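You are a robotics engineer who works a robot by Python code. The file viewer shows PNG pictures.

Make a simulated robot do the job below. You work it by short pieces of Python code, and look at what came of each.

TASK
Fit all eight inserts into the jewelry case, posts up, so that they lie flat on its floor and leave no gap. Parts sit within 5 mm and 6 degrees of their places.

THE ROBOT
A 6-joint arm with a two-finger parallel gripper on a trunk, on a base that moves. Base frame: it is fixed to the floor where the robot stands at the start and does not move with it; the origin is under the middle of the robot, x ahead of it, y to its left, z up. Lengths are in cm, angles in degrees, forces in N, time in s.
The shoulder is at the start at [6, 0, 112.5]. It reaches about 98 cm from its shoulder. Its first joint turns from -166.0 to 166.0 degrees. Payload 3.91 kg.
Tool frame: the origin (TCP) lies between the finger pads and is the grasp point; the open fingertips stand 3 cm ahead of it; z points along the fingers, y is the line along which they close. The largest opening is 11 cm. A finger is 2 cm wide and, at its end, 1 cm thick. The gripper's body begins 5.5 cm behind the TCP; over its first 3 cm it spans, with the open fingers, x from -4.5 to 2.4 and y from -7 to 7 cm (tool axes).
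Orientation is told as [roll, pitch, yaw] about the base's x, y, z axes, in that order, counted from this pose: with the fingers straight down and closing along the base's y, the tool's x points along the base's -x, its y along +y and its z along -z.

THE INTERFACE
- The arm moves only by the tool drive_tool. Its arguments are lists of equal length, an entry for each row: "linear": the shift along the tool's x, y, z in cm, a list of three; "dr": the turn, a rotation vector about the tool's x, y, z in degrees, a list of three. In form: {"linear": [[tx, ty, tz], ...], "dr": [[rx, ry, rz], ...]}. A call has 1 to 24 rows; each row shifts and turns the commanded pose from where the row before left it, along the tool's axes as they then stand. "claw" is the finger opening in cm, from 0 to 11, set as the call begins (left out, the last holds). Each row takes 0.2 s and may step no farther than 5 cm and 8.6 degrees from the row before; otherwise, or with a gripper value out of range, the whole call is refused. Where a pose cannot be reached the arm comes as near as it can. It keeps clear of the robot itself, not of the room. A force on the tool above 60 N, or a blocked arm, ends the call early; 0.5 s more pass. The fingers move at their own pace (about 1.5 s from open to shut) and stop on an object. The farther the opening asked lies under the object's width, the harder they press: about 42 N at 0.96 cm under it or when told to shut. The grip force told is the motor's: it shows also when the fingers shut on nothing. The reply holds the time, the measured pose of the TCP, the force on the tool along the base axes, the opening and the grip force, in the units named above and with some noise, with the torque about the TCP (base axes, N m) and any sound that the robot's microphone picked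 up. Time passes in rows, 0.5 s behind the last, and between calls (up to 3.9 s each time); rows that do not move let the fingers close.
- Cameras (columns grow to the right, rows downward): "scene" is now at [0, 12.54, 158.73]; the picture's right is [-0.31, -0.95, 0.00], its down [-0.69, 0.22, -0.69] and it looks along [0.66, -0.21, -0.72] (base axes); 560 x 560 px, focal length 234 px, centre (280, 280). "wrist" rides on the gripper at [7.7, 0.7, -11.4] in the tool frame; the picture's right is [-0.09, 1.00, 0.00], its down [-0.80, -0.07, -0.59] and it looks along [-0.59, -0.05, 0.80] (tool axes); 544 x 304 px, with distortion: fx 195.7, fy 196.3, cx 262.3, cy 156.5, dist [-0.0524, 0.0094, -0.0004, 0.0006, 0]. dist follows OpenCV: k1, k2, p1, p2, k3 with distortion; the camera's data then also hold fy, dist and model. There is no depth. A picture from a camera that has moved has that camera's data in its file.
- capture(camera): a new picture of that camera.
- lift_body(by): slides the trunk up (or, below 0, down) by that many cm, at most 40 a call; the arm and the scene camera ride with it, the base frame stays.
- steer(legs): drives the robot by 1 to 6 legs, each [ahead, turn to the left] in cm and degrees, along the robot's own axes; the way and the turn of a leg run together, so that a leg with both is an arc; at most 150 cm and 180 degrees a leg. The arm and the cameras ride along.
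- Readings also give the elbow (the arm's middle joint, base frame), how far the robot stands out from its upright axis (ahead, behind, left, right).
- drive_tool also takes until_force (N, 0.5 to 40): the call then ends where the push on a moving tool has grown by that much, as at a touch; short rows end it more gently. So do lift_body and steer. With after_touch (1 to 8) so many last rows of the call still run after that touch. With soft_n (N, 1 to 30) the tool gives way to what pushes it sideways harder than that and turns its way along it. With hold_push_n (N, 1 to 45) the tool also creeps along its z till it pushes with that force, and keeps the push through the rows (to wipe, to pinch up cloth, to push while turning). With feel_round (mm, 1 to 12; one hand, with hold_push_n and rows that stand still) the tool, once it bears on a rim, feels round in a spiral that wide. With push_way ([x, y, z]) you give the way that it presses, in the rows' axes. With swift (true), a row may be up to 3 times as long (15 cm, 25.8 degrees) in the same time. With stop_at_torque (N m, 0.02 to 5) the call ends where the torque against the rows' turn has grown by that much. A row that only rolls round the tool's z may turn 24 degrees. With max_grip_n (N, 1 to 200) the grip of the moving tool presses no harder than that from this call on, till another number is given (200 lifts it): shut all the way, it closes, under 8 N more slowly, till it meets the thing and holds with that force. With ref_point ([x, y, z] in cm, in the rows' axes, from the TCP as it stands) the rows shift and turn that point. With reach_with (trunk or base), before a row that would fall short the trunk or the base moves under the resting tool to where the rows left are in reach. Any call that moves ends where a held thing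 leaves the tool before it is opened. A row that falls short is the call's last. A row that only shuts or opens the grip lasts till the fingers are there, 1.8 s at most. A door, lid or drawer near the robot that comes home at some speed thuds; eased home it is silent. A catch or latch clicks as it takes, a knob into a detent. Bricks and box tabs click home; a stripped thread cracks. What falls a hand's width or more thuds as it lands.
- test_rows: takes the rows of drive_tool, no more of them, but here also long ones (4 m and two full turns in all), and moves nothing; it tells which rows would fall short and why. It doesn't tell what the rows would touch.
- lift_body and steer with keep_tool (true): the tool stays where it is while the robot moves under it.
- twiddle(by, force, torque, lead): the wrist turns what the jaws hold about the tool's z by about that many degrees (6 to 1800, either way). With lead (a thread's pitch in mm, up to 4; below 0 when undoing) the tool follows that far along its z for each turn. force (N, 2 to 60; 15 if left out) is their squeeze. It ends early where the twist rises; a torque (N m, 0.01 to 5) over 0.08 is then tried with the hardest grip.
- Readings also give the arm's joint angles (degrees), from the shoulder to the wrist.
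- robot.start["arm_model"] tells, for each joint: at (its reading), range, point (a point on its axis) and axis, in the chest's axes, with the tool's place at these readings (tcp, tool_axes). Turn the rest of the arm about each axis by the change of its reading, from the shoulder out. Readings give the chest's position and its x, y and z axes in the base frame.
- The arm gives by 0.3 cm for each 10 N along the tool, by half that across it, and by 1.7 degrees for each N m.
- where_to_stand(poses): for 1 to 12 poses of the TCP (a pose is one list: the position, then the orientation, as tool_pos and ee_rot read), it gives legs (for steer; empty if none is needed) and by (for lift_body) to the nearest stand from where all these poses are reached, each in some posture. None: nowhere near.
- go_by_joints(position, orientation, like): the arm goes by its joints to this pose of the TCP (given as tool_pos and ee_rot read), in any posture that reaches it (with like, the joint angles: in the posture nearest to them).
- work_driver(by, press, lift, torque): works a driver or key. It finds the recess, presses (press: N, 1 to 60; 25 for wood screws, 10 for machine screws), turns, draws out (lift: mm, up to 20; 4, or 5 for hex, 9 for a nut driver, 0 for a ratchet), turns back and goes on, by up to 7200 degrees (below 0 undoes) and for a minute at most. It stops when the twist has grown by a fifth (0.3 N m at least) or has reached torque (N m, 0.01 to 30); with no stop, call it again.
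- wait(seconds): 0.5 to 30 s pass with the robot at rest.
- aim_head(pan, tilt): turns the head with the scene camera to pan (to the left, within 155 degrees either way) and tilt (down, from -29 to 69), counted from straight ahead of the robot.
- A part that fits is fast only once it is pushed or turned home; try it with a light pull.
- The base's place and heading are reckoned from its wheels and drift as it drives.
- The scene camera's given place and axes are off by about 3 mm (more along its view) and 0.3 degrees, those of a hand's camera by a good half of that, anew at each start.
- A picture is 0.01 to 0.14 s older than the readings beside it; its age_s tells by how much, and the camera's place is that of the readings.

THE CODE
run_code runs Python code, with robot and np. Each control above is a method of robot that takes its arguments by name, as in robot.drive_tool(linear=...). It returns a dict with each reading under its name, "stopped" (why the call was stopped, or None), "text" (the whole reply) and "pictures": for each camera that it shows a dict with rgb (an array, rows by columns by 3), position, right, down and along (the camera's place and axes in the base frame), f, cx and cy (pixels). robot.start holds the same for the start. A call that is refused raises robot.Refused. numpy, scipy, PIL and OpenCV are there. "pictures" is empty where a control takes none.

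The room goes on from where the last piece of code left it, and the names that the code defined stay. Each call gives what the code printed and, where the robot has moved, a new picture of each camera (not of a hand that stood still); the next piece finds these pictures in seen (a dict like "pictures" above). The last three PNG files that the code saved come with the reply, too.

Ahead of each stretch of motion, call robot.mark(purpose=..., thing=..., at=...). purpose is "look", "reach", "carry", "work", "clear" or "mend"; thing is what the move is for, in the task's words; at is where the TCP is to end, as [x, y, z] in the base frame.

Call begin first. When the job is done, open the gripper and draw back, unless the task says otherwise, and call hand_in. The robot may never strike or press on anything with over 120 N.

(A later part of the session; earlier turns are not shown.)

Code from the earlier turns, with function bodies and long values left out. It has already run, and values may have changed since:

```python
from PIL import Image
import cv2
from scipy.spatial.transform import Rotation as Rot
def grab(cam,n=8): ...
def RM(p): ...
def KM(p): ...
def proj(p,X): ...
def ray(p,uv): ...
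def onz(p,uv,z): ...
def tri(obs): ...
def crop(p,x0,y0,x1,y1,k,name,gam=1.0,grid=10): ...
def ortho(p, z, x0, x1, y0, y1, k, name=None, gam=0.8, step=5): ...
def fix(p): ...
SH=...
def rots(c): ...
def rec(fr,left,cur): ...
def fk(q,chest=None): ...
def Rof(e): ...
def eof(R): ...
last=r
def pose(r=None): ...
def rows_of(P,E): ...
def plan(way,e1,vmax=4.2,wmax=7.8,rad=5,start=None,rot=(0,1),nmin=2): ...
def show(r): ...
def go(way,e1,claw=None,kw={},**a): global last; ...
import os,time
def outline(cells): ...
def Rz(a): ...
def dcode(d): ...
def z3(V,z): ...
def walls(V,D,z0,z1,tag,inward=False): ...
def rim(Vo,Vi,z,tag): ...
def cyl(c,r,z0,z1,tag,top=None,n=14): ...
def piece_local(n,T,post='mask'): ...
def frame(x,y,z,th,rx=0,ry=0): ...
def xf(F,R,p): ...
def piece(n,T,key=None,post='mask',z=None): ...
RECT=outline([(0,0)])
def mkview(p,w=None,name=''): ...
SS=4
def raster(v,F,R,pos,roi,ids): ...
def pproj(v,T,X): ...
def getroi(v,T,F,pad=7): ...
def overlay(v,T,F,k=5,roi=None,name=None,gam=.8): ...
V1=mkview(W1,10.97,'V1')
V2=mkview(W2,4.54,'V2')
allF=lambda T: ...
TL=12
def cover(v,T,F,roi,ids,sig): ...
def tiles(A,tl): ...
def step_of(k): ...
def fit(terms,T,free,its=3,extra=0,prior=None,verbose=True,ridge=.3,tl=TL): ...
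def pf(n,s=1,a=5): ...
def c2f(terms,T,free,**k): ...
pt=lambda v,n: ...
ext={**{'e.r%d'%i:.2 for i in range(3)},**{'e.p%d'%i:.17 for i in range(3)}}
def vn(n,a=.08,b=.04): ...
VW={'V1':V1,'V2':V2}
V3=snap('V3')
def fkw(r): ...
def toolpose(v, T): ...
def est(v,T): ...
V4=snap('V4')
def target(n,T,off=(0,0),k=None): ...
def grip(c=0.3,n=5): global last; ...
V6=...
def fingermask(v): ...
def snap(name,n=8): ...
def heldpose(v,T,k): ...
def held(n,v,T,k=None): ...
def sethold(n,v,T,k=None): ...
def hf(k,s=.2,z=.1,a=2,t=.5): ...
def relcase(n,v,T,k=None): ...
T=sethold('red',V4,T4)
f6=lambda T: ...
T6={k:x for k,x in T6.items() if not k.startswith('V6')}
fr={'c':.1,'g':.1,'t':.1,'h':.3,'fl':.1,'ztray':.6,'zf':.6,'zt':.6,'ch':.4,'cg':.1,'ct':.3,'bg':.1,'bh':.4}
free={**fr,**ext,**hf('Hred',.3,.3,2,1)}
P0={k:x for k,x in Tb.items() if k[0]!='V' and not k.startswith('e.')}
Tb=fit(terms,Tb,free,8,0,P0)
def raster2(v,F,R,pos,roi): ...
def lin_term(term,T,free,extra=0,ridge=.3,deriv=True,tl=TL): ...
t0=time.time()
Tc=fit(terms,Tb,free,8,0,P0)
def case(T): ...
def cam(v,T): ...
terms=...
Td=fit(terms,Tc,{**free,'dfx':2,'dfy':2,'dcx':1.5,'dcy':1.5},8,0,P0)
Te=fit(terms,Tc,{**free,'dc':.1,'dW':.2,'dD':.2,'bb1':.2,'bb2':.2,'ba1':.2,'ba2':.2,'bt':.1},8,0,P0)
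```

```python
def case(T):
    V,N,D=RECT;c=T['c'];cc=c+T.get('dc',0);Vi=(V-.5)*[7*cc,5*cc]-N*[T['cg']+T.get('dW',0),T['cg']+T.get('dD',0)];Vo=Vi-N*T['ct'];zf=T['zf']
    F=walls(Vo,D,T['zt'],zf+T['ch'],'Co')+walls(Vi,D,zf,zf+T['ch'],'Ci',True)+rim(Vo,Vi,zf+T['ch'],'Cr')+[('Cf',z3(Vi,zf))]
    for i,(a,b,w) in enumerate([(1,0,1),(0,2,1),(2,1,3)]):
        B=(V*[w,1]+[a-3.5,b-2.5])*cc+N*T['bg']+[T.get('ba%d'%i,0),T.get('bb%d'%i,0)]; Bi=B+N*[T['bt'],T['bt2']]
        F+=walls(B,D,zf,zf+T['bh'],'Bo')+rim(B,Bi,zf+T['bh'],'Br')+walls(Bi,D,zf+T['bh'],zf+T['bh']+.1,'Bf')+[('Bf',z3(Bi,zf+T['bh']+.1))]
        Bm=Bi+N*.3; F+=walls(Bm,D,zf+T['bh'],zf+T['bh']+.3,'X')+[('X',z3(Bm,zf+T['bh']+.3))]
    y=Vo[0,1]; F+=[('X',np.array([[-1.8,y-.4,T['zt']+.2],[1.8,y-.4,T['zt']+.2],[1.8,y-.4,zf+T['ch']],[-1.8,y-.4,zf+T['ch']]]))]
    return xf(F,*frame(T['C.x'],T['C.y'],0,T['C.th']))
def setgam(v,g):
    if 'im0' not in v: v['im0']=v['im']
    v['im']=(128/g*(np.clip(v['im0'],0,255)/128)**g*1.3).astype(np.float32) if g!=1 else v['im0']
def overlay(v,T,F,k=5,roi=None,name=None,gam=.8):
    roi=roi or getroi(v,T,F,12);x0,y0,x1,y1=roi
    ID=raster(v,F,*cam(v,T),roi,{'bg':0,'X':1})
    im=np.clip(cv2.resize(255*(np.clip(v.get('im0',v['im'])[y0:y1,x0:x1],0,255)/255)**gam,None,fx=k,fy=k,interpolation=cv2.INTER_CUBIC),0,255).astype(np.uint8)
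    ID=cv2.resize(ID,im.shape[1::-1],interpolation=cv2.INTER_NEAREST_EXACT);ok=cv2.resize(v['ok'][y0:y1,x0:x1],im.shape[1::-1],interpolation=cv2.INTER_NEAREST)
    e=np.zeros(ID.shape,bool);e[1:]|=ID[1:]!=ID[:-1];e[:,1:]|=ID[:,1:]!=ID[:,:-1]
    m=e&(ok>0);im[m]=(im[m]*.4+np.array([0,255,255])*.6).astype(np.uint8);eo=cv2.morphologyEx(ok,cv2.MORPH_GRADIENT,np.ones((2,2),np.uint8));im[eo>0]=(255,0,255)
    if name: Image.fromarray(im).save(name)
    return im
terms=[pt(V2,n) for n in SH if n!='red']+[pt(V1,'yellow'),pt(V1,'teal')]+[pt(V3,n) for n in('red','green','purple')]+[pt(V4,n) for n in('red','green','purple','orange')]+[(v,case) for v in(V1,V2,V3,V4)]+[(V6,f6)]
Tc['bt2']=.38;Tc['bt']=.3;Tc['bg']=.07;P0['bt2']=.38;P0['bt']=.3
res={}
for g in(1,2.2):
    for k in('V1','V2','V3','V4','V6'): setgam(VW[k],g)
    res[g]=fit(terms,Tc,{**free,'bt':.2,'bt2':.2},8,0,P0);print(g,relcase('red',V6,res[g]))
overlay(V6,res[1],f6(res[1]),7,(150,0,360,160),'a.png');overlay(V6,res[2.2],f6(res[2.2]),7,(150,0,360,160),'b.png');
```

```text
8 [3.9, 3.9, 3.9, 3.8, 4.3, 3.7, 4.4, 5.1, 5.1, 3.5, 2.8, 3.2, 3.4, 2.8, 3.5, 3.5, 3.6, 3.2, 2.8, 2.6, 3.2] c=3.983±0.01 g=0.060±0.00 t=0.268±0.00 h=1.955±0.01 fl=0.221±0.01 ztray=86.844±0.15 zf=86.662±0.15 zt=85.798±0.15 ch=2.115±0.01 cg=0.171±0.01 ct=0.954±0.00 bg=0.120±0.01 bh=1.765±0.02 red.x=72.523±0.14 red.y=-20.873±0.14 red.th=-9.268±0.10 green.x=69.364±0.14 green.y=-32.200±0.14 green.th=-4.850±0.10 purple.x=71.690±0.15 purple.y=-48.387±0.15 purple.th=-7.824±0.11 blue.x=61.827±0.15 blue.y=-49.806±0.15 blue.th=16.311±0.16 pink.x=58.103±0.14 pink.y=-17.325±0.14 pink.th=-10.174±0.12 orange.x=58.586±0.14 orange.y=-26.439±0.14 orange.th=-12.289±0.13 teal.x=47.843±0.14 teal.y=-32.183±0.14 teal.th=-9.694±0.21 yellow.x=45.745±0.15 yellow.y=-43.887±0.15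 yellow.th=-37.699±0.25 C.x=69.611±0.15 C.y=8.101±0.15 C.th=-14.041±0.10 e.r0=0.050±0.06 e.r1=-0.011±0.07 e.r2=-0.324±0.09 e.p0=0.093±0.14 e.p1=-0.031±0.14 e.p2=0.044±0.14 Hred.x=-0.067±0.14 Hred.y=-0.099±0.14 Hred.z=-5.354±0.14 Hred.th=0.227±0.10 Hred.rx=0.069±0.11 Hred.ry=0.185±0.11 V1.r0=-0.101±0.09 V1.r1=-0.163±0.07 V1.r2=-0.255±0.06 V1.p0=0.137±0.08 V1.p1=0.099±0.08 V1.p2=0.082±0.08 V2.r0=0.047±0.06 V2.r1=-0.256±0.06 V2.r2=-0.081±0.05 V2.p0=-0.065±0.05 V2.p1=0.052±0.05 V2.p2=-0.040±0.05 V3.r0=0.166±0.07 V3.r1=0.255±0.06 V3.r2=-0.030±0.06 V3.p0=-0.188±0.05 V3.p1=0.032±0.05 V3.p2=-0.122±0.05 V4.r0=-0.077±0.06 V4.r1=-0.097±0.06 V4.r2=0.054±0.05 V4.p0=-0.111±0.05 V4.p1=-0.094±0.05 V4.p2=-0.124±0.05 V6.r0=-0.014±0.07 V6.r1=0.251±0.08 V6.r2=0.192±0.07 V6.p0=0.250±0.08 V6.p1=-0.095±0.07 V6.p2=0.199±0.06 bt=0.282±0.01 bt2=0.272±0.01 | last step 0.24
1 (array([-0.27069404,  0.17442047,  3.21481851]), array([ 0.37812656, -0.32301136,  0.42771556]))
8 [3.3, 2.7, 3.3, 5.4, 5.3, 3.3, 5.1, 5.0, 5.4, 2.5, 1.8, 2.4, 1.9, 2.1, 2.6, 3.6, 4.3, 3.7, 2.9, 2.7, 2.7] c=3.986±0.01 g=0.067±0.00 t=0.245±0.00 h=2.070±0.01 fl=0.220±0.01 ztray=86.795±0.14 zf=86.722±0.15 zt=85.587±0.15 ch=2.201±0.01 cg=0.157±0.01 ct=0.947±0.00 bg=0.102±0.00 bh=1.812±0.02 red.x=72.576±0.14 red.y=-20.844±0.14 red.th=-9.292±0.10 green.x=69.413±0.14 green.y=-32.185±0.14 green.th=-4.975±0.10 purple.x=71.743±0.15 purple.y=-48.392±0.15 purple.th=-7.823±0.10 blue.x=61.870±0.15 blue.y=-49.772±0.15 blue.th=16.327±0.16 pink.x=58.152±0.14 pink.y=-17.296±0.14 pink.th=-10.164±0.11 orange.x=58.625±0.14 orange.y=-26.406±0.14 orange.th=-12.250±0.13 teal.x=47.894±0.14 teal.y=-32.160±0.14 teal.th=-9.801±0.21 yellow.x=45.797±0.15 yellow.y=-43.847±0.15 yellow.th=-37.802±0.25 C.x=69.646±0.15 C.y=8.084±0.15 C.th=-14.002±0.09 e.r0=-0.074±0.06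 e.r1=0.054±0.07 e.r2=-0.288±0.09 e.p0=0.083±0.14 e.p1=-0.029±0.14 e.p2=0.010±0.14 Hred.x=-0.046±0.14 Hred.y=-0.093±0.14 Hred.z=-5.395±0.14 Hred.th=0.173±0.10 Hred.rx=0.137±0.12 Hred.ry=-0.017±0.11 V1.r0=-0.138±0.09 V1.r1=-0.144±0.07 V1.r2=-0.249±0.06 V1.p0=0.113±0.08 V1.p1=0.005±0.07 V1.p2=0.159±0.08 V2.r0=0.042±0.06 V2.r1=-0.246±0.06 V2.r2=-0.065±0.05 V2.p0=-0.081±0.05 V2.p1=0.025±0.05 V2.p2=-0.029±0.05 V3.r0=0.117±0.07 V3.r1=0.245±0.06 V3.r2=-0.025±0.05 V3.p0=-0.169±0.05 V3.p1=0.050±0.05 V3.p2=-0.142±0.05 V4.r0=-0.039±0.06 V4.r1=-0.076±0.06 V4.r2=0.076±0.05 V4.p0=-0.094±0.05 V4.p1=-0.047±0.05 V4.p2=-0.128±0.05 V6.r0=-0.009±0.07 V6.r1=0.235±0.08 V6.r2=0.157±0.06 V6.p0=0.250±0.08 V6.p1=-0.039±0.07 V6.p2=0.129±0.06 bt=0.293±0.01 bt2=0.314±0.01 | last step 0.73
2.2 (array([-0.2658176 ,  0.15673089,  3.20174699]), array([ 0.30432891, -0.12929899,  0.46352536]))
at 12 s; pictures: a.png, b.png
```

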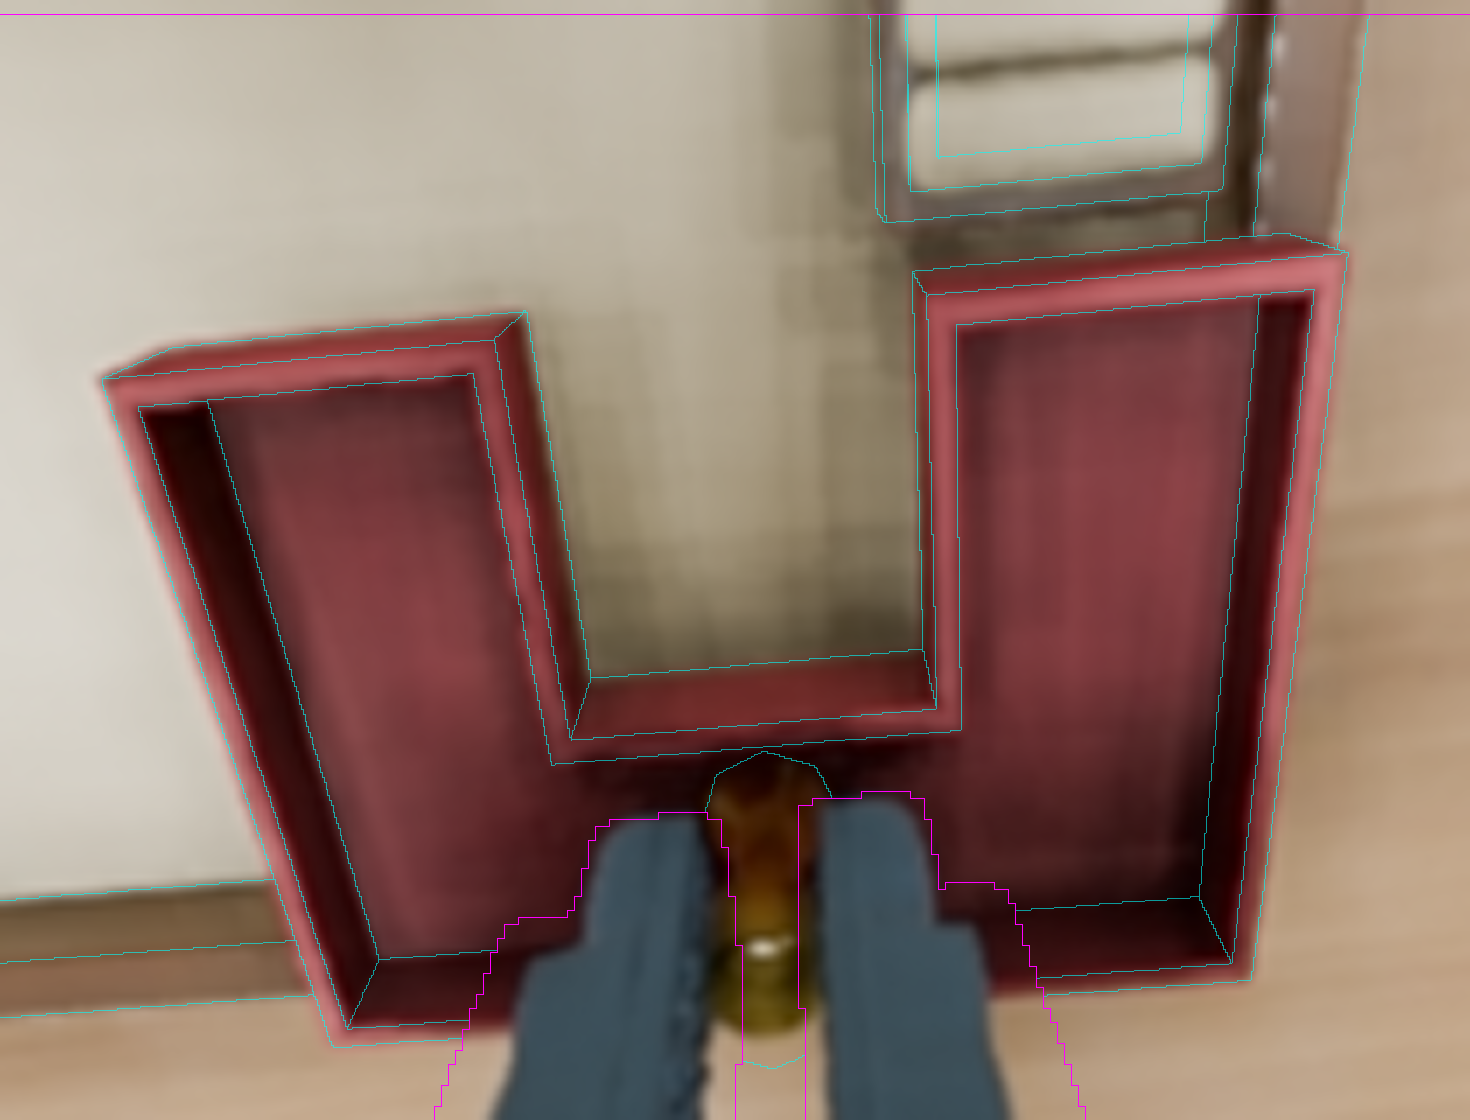

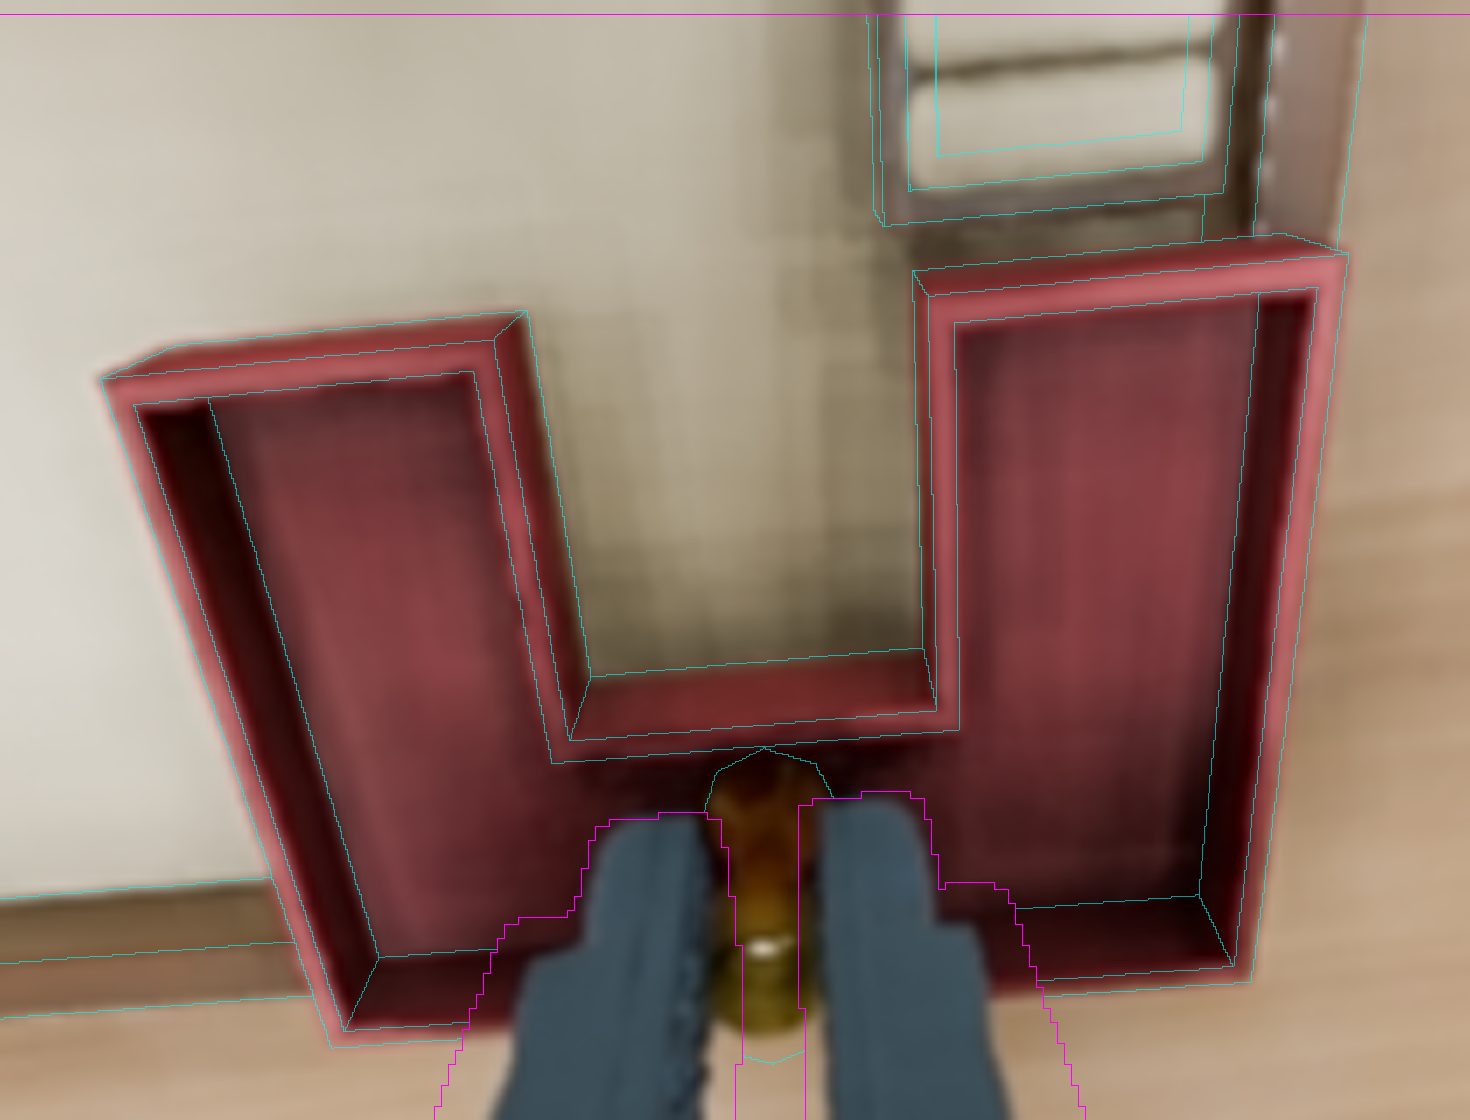

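```python
GAM=1.6
for k in('V1','V2','V3','V4','V5','V6'): setgam(VW[k],GAM)
T={k:(res[1][k]+res[2.2][k])/2 for k in res[1]}
def snap(name,n=8):
    v=mkview(fix(grab('wrist',n)),last['gripper_width'],name);v['read']=last;VW[name]=v;fingermask(v);setgam(v,GAM);return v
def toolfor(n,T,a,b,z,k=None,dyaw=0):
    # tool pose that puts the held insert level at offset (a,b) from its place, z above the case floor
    xy,th=target(n,T,(a,b),k);Rw,pw=frame(*xy,T['zf']+z,th+dyaw);h='H'+n
    Rl,pl=frame(T[h+'.x'],T[h+'.y'],T[h+'.z'],T[h+'.th'],T[h+'.rx'],T[h+'.ry'])
    Rg=Rw@Rl.T;return pw-Rg@pl,Rot.from_matrix(Rg).as_euler('xyz',degrees=True)
def carry_bias(T,old,new):
    T=dict(T)
    for k in vn(old): T[k.replace(old,new)]=T.get(k,0)
    return T
def rp(n,v,T,k=None):
    d,e=relcase(n,v,T,k);print(v['name'],n,'off a,b,z',d.round(3),'yaw,tilts',e.round(2));return d,e
rp('red',V6,T)
p1,e1=toolfor('red',T,.08,.07,T['ch']+.3);print(est(V6,T),p1,e1)
go([p1],e1,start=est(V6,T),vmax=.6)
V7=snap('V7');T=carry_bias(T,'V6','V7');f7=lambda T:held('red',V7,T)+case(T)
T=fit([(V7,f7)],T,{**vn('V7',.12,.1),**hf('Hred',.05,.03,.3,.2)},8);rp('red',V7,T)
overlay(V7,T,f7(T),4,(0,0,400,190),'a.png');
```

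```text
V6 red off a,b,z [-0.268  0.166  3.208] yaw,tilts [ 0.34 -0.23  0.45]
(array([79.59887974, 14.15883141, 95.2753295 ]), array([  0.34320401,   0.14133791, -13.8794579 ])) [79.41185674 13.88936987 94.52469275] [ -0.10299549  -0.08372018 -14.22173937]
{'stopped': None, 'time_s': 12.6, 'tool_pos': [79.37, 13.61, 94.81], 'ee_rot': [0.0, -0.3, -14.3], 'ft_force': [-1.2, 0.4, -0.5], 'moment': [-0.01, -0.01, 0.01], 'gripper_width': 1.23, 'grip_force': 41.4, 'joint angles': [-23.0, 50.8, 0.0, 76.8, -0.2, 52.1, 27.9]}
8 [3.1] V7.r0=-0.261±0.05 V7.r1=0.342±0.04 V7.r2=0.087±0.03 V7.p0=0.087±0.02 V7.p1=-0.080±0.02 V7.p2=0.242±0.02 Hred.x=-0.059±0.00 Hred.y=-0.095±0.00 Hred.z=-5.366±0.01 Hred.th=0.183±0.02 Hred.rx=0.186±0.09 Hred.ry=0.060±0.08 | last step 0.48
V7 red off a,b,z [ 0.016 -0.027  2.552] yaw,tilts [0.14 0.43 0.45]
at 13 s; pictures: scene, wrist, a.png
```

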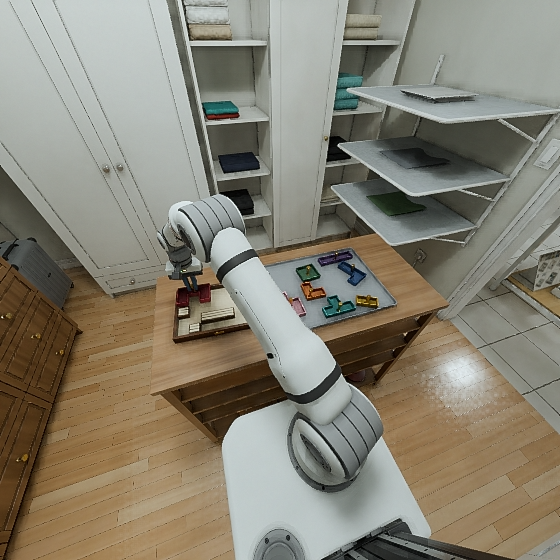

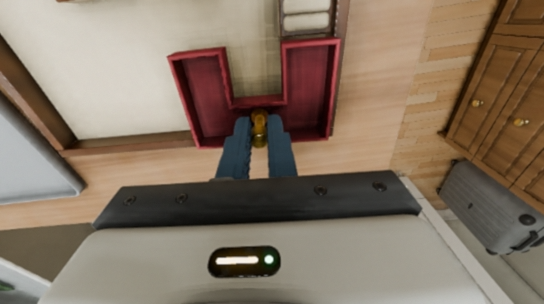

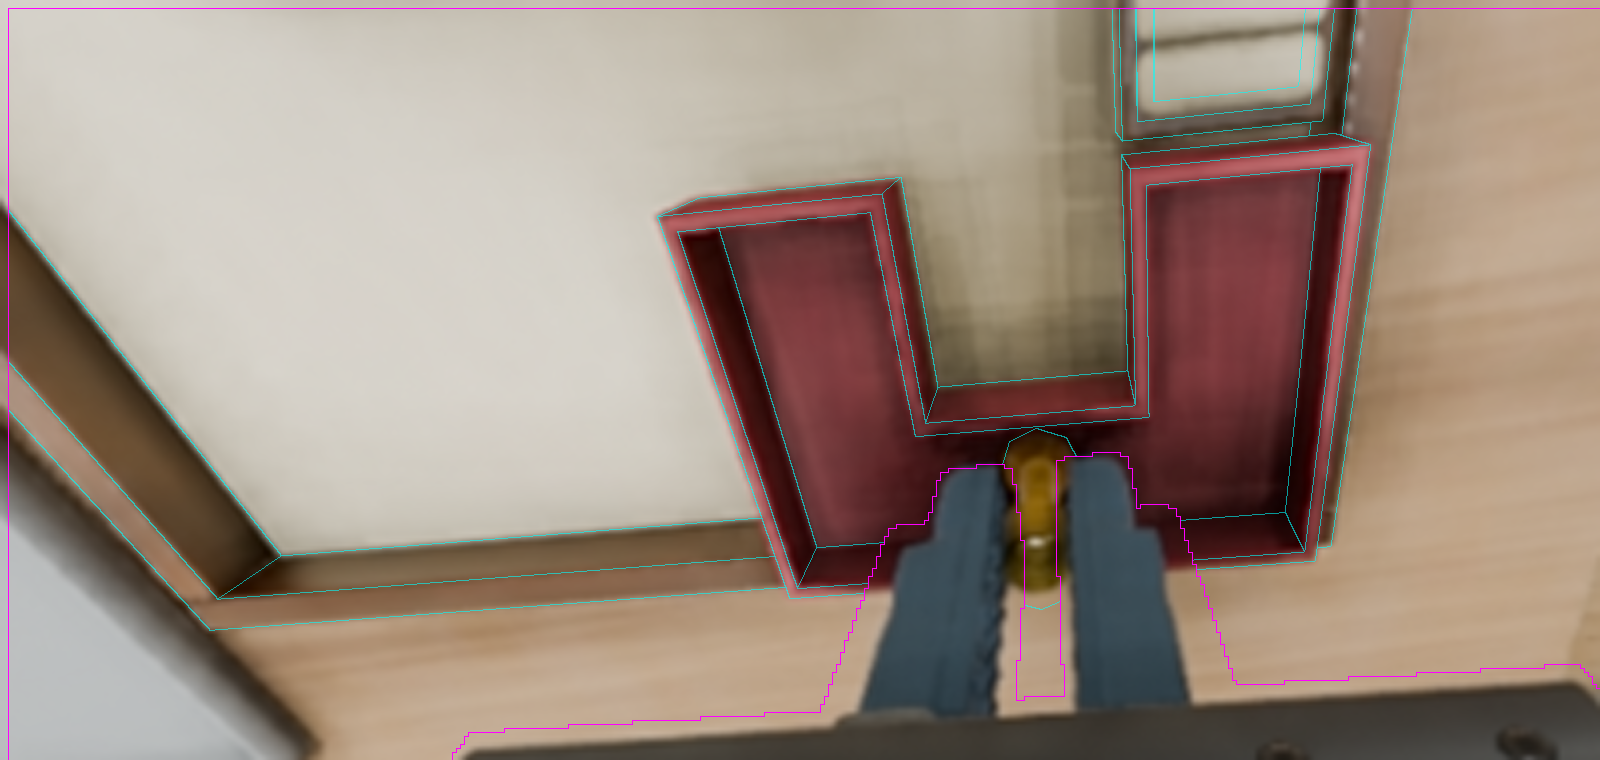

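```python
def nudge(steps,T,**kw):
    # steps: rows of (da, db, dz[, dyaw]) in case axes
    global last
    Rc,_=frame(0,0,0,T['C.th']);p,e=pose();P=[p];E=[e]
    for s in steps: P.append(P[-1]+Rc@np.array(s[:3],float));E.append(E[-1]+[0,0,s[3] if len(s)>3 else 0])
    lin,dr=rows_of(P,E);last=robot.drive_tool(linear=lin,dr=dr,**kw);show(last)
    ex=[l for l in last['text'].split('\n') if l.split(':')[0] not in last or 'sound' in l or 'heard' in l]
    if ex: print(ex)
    return last
z0=last['tool_pos'][2]
nudge([(.03,.05,-.1),(.02,.04,-.15),(0,0,-.2),(0,0,-.2),(0,0,-.25),(0,0,-.3),(0,0,-.4),(0,0,-.35),(0,0,-.25),(0,0,-.15),(0,0,-.15),(0,0,-.12),(0,0,-.1)],T,until_force=4)
print('sank',z0-last['tool_pos'][2])
V8=snap('V8');T=carry_bias(T,'V7','V8');f8=lambda T:held('red',V8,T)+case(T)
T=fit([(V8,f8)],T,{**vn('V8',.12,.1),**hf('Hred',.05,.03,.3,.2)},8);rp('red',V8,T)
overlay(V8,T,f8(T),4,(0,0,400,190),'a.png');crop(V8['p'],150,0,370,170,7,'b.png',.7);
```

```text
{'stopped': "stopped in row 12: the force on the tool changed by as much as was asked; the commanded pose now lies on the row's line, as far along as the tool got", 'time_s': 15.6, 'tool_pos': [79.38, 13.6, 92.58], 'ee_rot': [0.0, -0.3, -14.2], 'ft_force': [-0.5, -0.1, 0.8], 'moment': [-0.02, 0.02, 0.03], 'gripper_width': 1.23, 'grip_force': 41.3, 'joint angles': [-23.0, 52.7, 0.0, 76.8, -0.2, 50.3, 27.8]}
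sank 2.230000000000004
7 [3.2] V8.r0=-0.106±0.06 V8.r1=0.286±0.03 V8.r2=0.159±0.02 V8.p0=0.126±0.01 V8.p1=-0.068±0.02 V8.p2=0.191±0.01 Hred.x=-0.070±0.00 Hred.y=-0.099±0.00 Hred.z=-5.379±0.01 Hred.th=0.338±0.02 Hred.rx=0.218±0.09 Hred.ry=0.369±0.09 | last step 0.05
V8 red off a,b,z [0.068 0.085 0.339] yaw,tilts [ 0.15 -0.01  0.47]
at 16 s; pictures: scene, wrist, a.png, b.png
```

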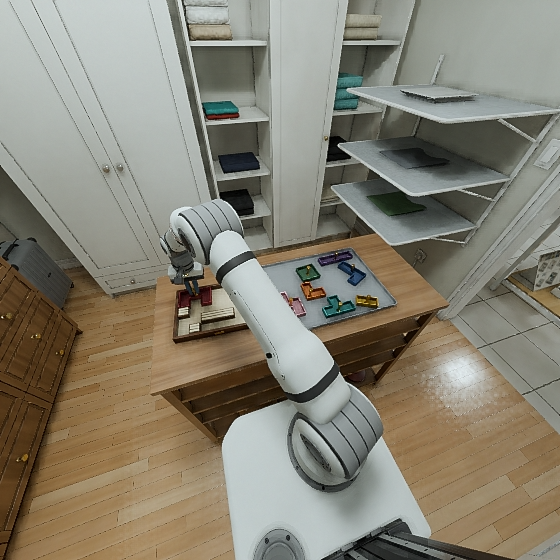

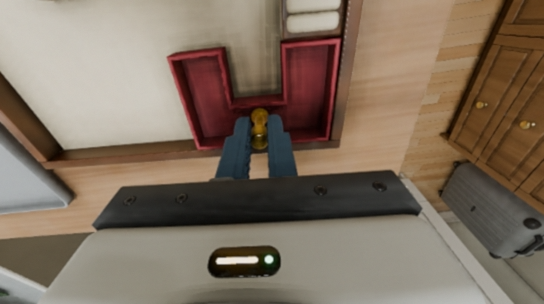

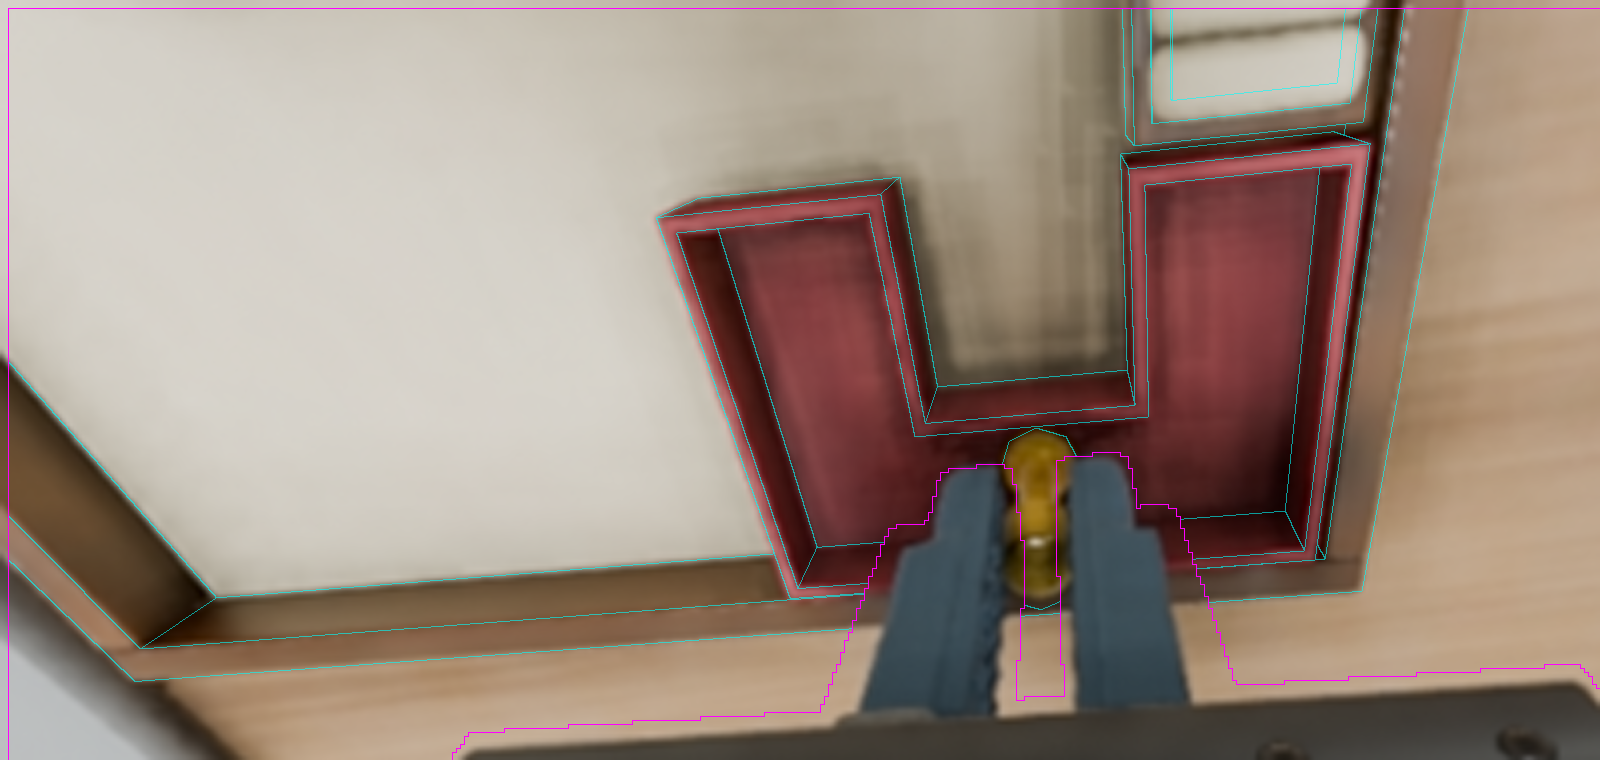

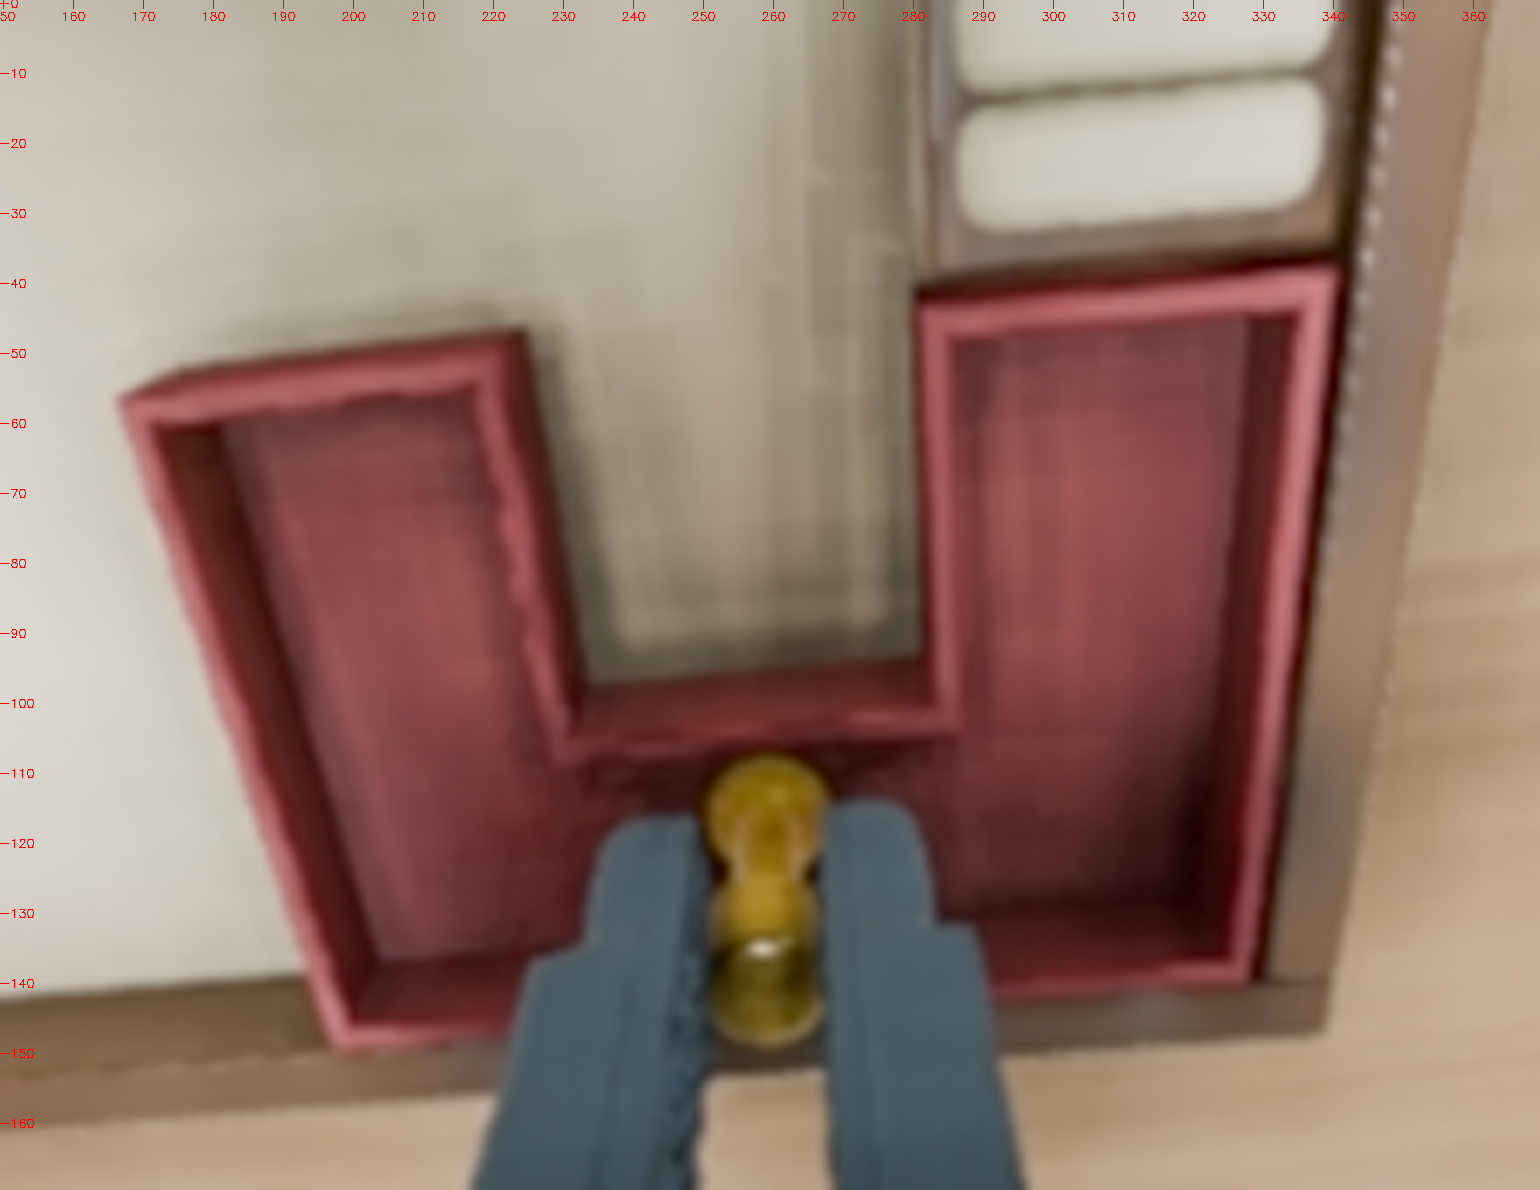

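```python
def fit(terms,T,free,its=3,extra=0,prior=None,verbose=True,ridge=.3,tl=TL,cons=None):
    keys=list(free);T=dict(T);P0=prior or dict(T);ix={k:i for i,k in enumerate(keys)}
    for it in range(its):
        Hh=np.diag([1/free[k]**2 for k in keys]);g=np.array([(P0.get(k,0)-T.get(k,0))/free[k]**2 for k in keys]);scs=[]
        for term in terms:
            o=lin_term(term,T,keys,extra,ridge,tl=tl)
            if o is None: continue
            i=[ix[k] for k in o[0]];Hh[np.ix_(i,i)]+=o[1];g[i]+=o[2];scs.append(round(float(o[3]),1))
        if cons:
            r0=np.array(cons(T));Jc=np.stack([(np.array(cons({**T,k:T.get(k,0)+1e-4}))-r0)/1e-4 for k in keys],1);Hh+=Jc.T@Jc;g-=Jc.T@r0
        d=np.linalg.solve(Hh,g)
        for k,x in zip(keys,d): T[k]=T.get(k,0)+x
        if np.abs(d/[step_of(k) for k in keys]).max()<.12: break
    if verbose: print(it+1,scs,' '.join('%s=%.3f'%(k,T[k]) for k in keys if verbose is True or verbose(k)),'| last step %.2f'%np.abs(d/[step_of(k) for k in keys]).max())
    return T
def redo(v,dk1=0,dk2=0):
    p=v['p'];K=KM(p);d=np.array(p['dist'],float)+[dk1,dk2,0,0,0]
    mx,my=cv2.initUndistortRectifyMap(K,d,None,K,(544,304),cv2.CV_32FC1);v['im0']=cv2.remap(p['rgb'].astype(np.float32),mx,my,cv2.INTER_CUBIC);setgam(v,GAM)
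VN=('V1','V2','V3','V4','V6','V7','V8')
terms=[pt(V2,n) for n in SH if n!='red']+[pt(V1,'yellow'),pt(V1,'teal')]+[pt(V3,n) for n in('red','green','purple')]+[pt(V4,n) for n in('red','green','purple','orange')]+[(v,case) for v in(V1,V2,V3,V4)]+[(V6,f6),(V7,f7),(V8,f8)]
free={**fr,**ext,**hf('Hred',.3,.3,2,1),'bt':.2,'bt2':.2}
for k in VN: free.update(vn(k,.1,.07))
def cons(T): return [relcase('red',V8,T)[0][2]/.03,T['Hred.y']/.03]
vb=lambda k:k[0]!='V' and k.split('.')[0] not in SH
def report(T):
    for k in VN: print(' ',k,np.round([T[q] for q in vn(k)],2))
    rp('red',V8,T)
t0=time.time();R_={}
for dk in(0,-.015):
    for k in VN: redo(VW[k],dk)
    R_[dk]=fit(terms,T,free,6,0,P0,vb,cons=cons);report(R_[dk]);print(time.time()-t0)
for k in VN: redo(VW[k],0)
overlay(V8,R_[0],f8(R_[0]),4,(0,0,400,190),'a.png');
```

```text
6 [3.9, 3.7, 4.0, 4.9, 5.1, 3.9, 5.3, 5.1, 5.4, 3.2, 2.4, 3.0, 2.8, 2.6, 3.2, 3.8, 4.1, 3.9, 4.4, 2.8, 3.1, 3.1, 3.0] c=3.989 g=0.062 t=0.258 h=2.037 fl=0.233 ztray=86.812 zf=86.922 zt=85.778 ch=2.140 cg=0.090 ct=0.930 bg=0.134 bh=1.826 C.x=69.518 C.y=8.043 C.th=-13.914 e.r0=-0.043 e.r1=0.064 e.r2=-0.345 e.p0=0.170 e.p1=-0.058 e.p2=0.019 Hred.x=-0.060 Hred.y=-0.003 Hred.z=-5.427 Hred.th=0.298 Hred.rx=0.179 Hred.ry=0.131 bt=0.264 bt2=0.291 | last step 0.45
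  V1 [-0.09 -0.1  -0.12  0.07  0.08  0.11]
  V2 [-0.   -0.22 -0.08 -0.07  0.02 -0.08]
  V3 [ 0.19  0.22 -0.11 -0.1   0.05 -0.16]
  V4 [-0.04 -0.05  0.06 -0.06 -0.05 -0.17]
  V6 [ 0.03  0.09  0.07  0.14 -0.07  0.03]
  V7 [-0.05 -0.    0.08  0.01  0.01  0.21]
  V8 [-0.04  0.07  0.01  0.03 -0.06  0.07]
V8 red off a,b,z [0.083 0.093 0.154] yaw,tilts [-0.    0.14  0.17]
20.3797128200531
6 [3.5, 3.4, 4.1, 4.9, 4.9, 3.9, 5.3, 5.5, 5.0, 3.3, 3.4, 3.9, 2.9, 3.4, 3.9, 4.1, 5.3, 5.1, 3.4, 3.4, 3.3, 3.2, 3.1] c=4.011 g=0.055 t=0.257 h=2.028 fl=0.223 ztray=86.692 zf=87.261 zt=86.003 ch=2.158 cg=0.019 ct=0.919 bg=0.137 bh=1.533 C.x=69.490 C.y=8.004 C.th=-14.029 e.r0=-0.262 e.r1=0.268 e.r2=-0.213 e.p0=0.104 e.p1=-0.084 e.p2=0.039 Hred.x=-0.010 Hred.y=-0.002 Hred.z=-5.469 Hred.th=0.322 Hred.rx=0.388 Hred.ry=0.106 bt=0.222 bt2=0.291 | last step 2.16
  V1 [ 0.22 -0.25  0.12  0.08 -0.06  0.15]
  V2 [-0.25 -0.22  0.09 -0.18 -0.22  0.02]
  V3 [ 0.28  0.23 -0.18 -0.01  0.15  0.05]
  V4 [-0.07  0.24  0.14 -0.05 -0.01 -0.03]
  V6 [-0.21  0.02 -0.06  0.17 -0.08 -0.05]
  V7 [-0.02 -0.07 -0.15 -0.    0.12 -0.04]
  V8 [-0.    0.12 -0.01 -0.01  0.09 -0.1 ]
V8 red off a,b,z [ 0.094  0.109 -0.002] yaw,tilts [0.19 0.13 0.41]
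41.87593984603882
at 16 s; pictures: a.png
```

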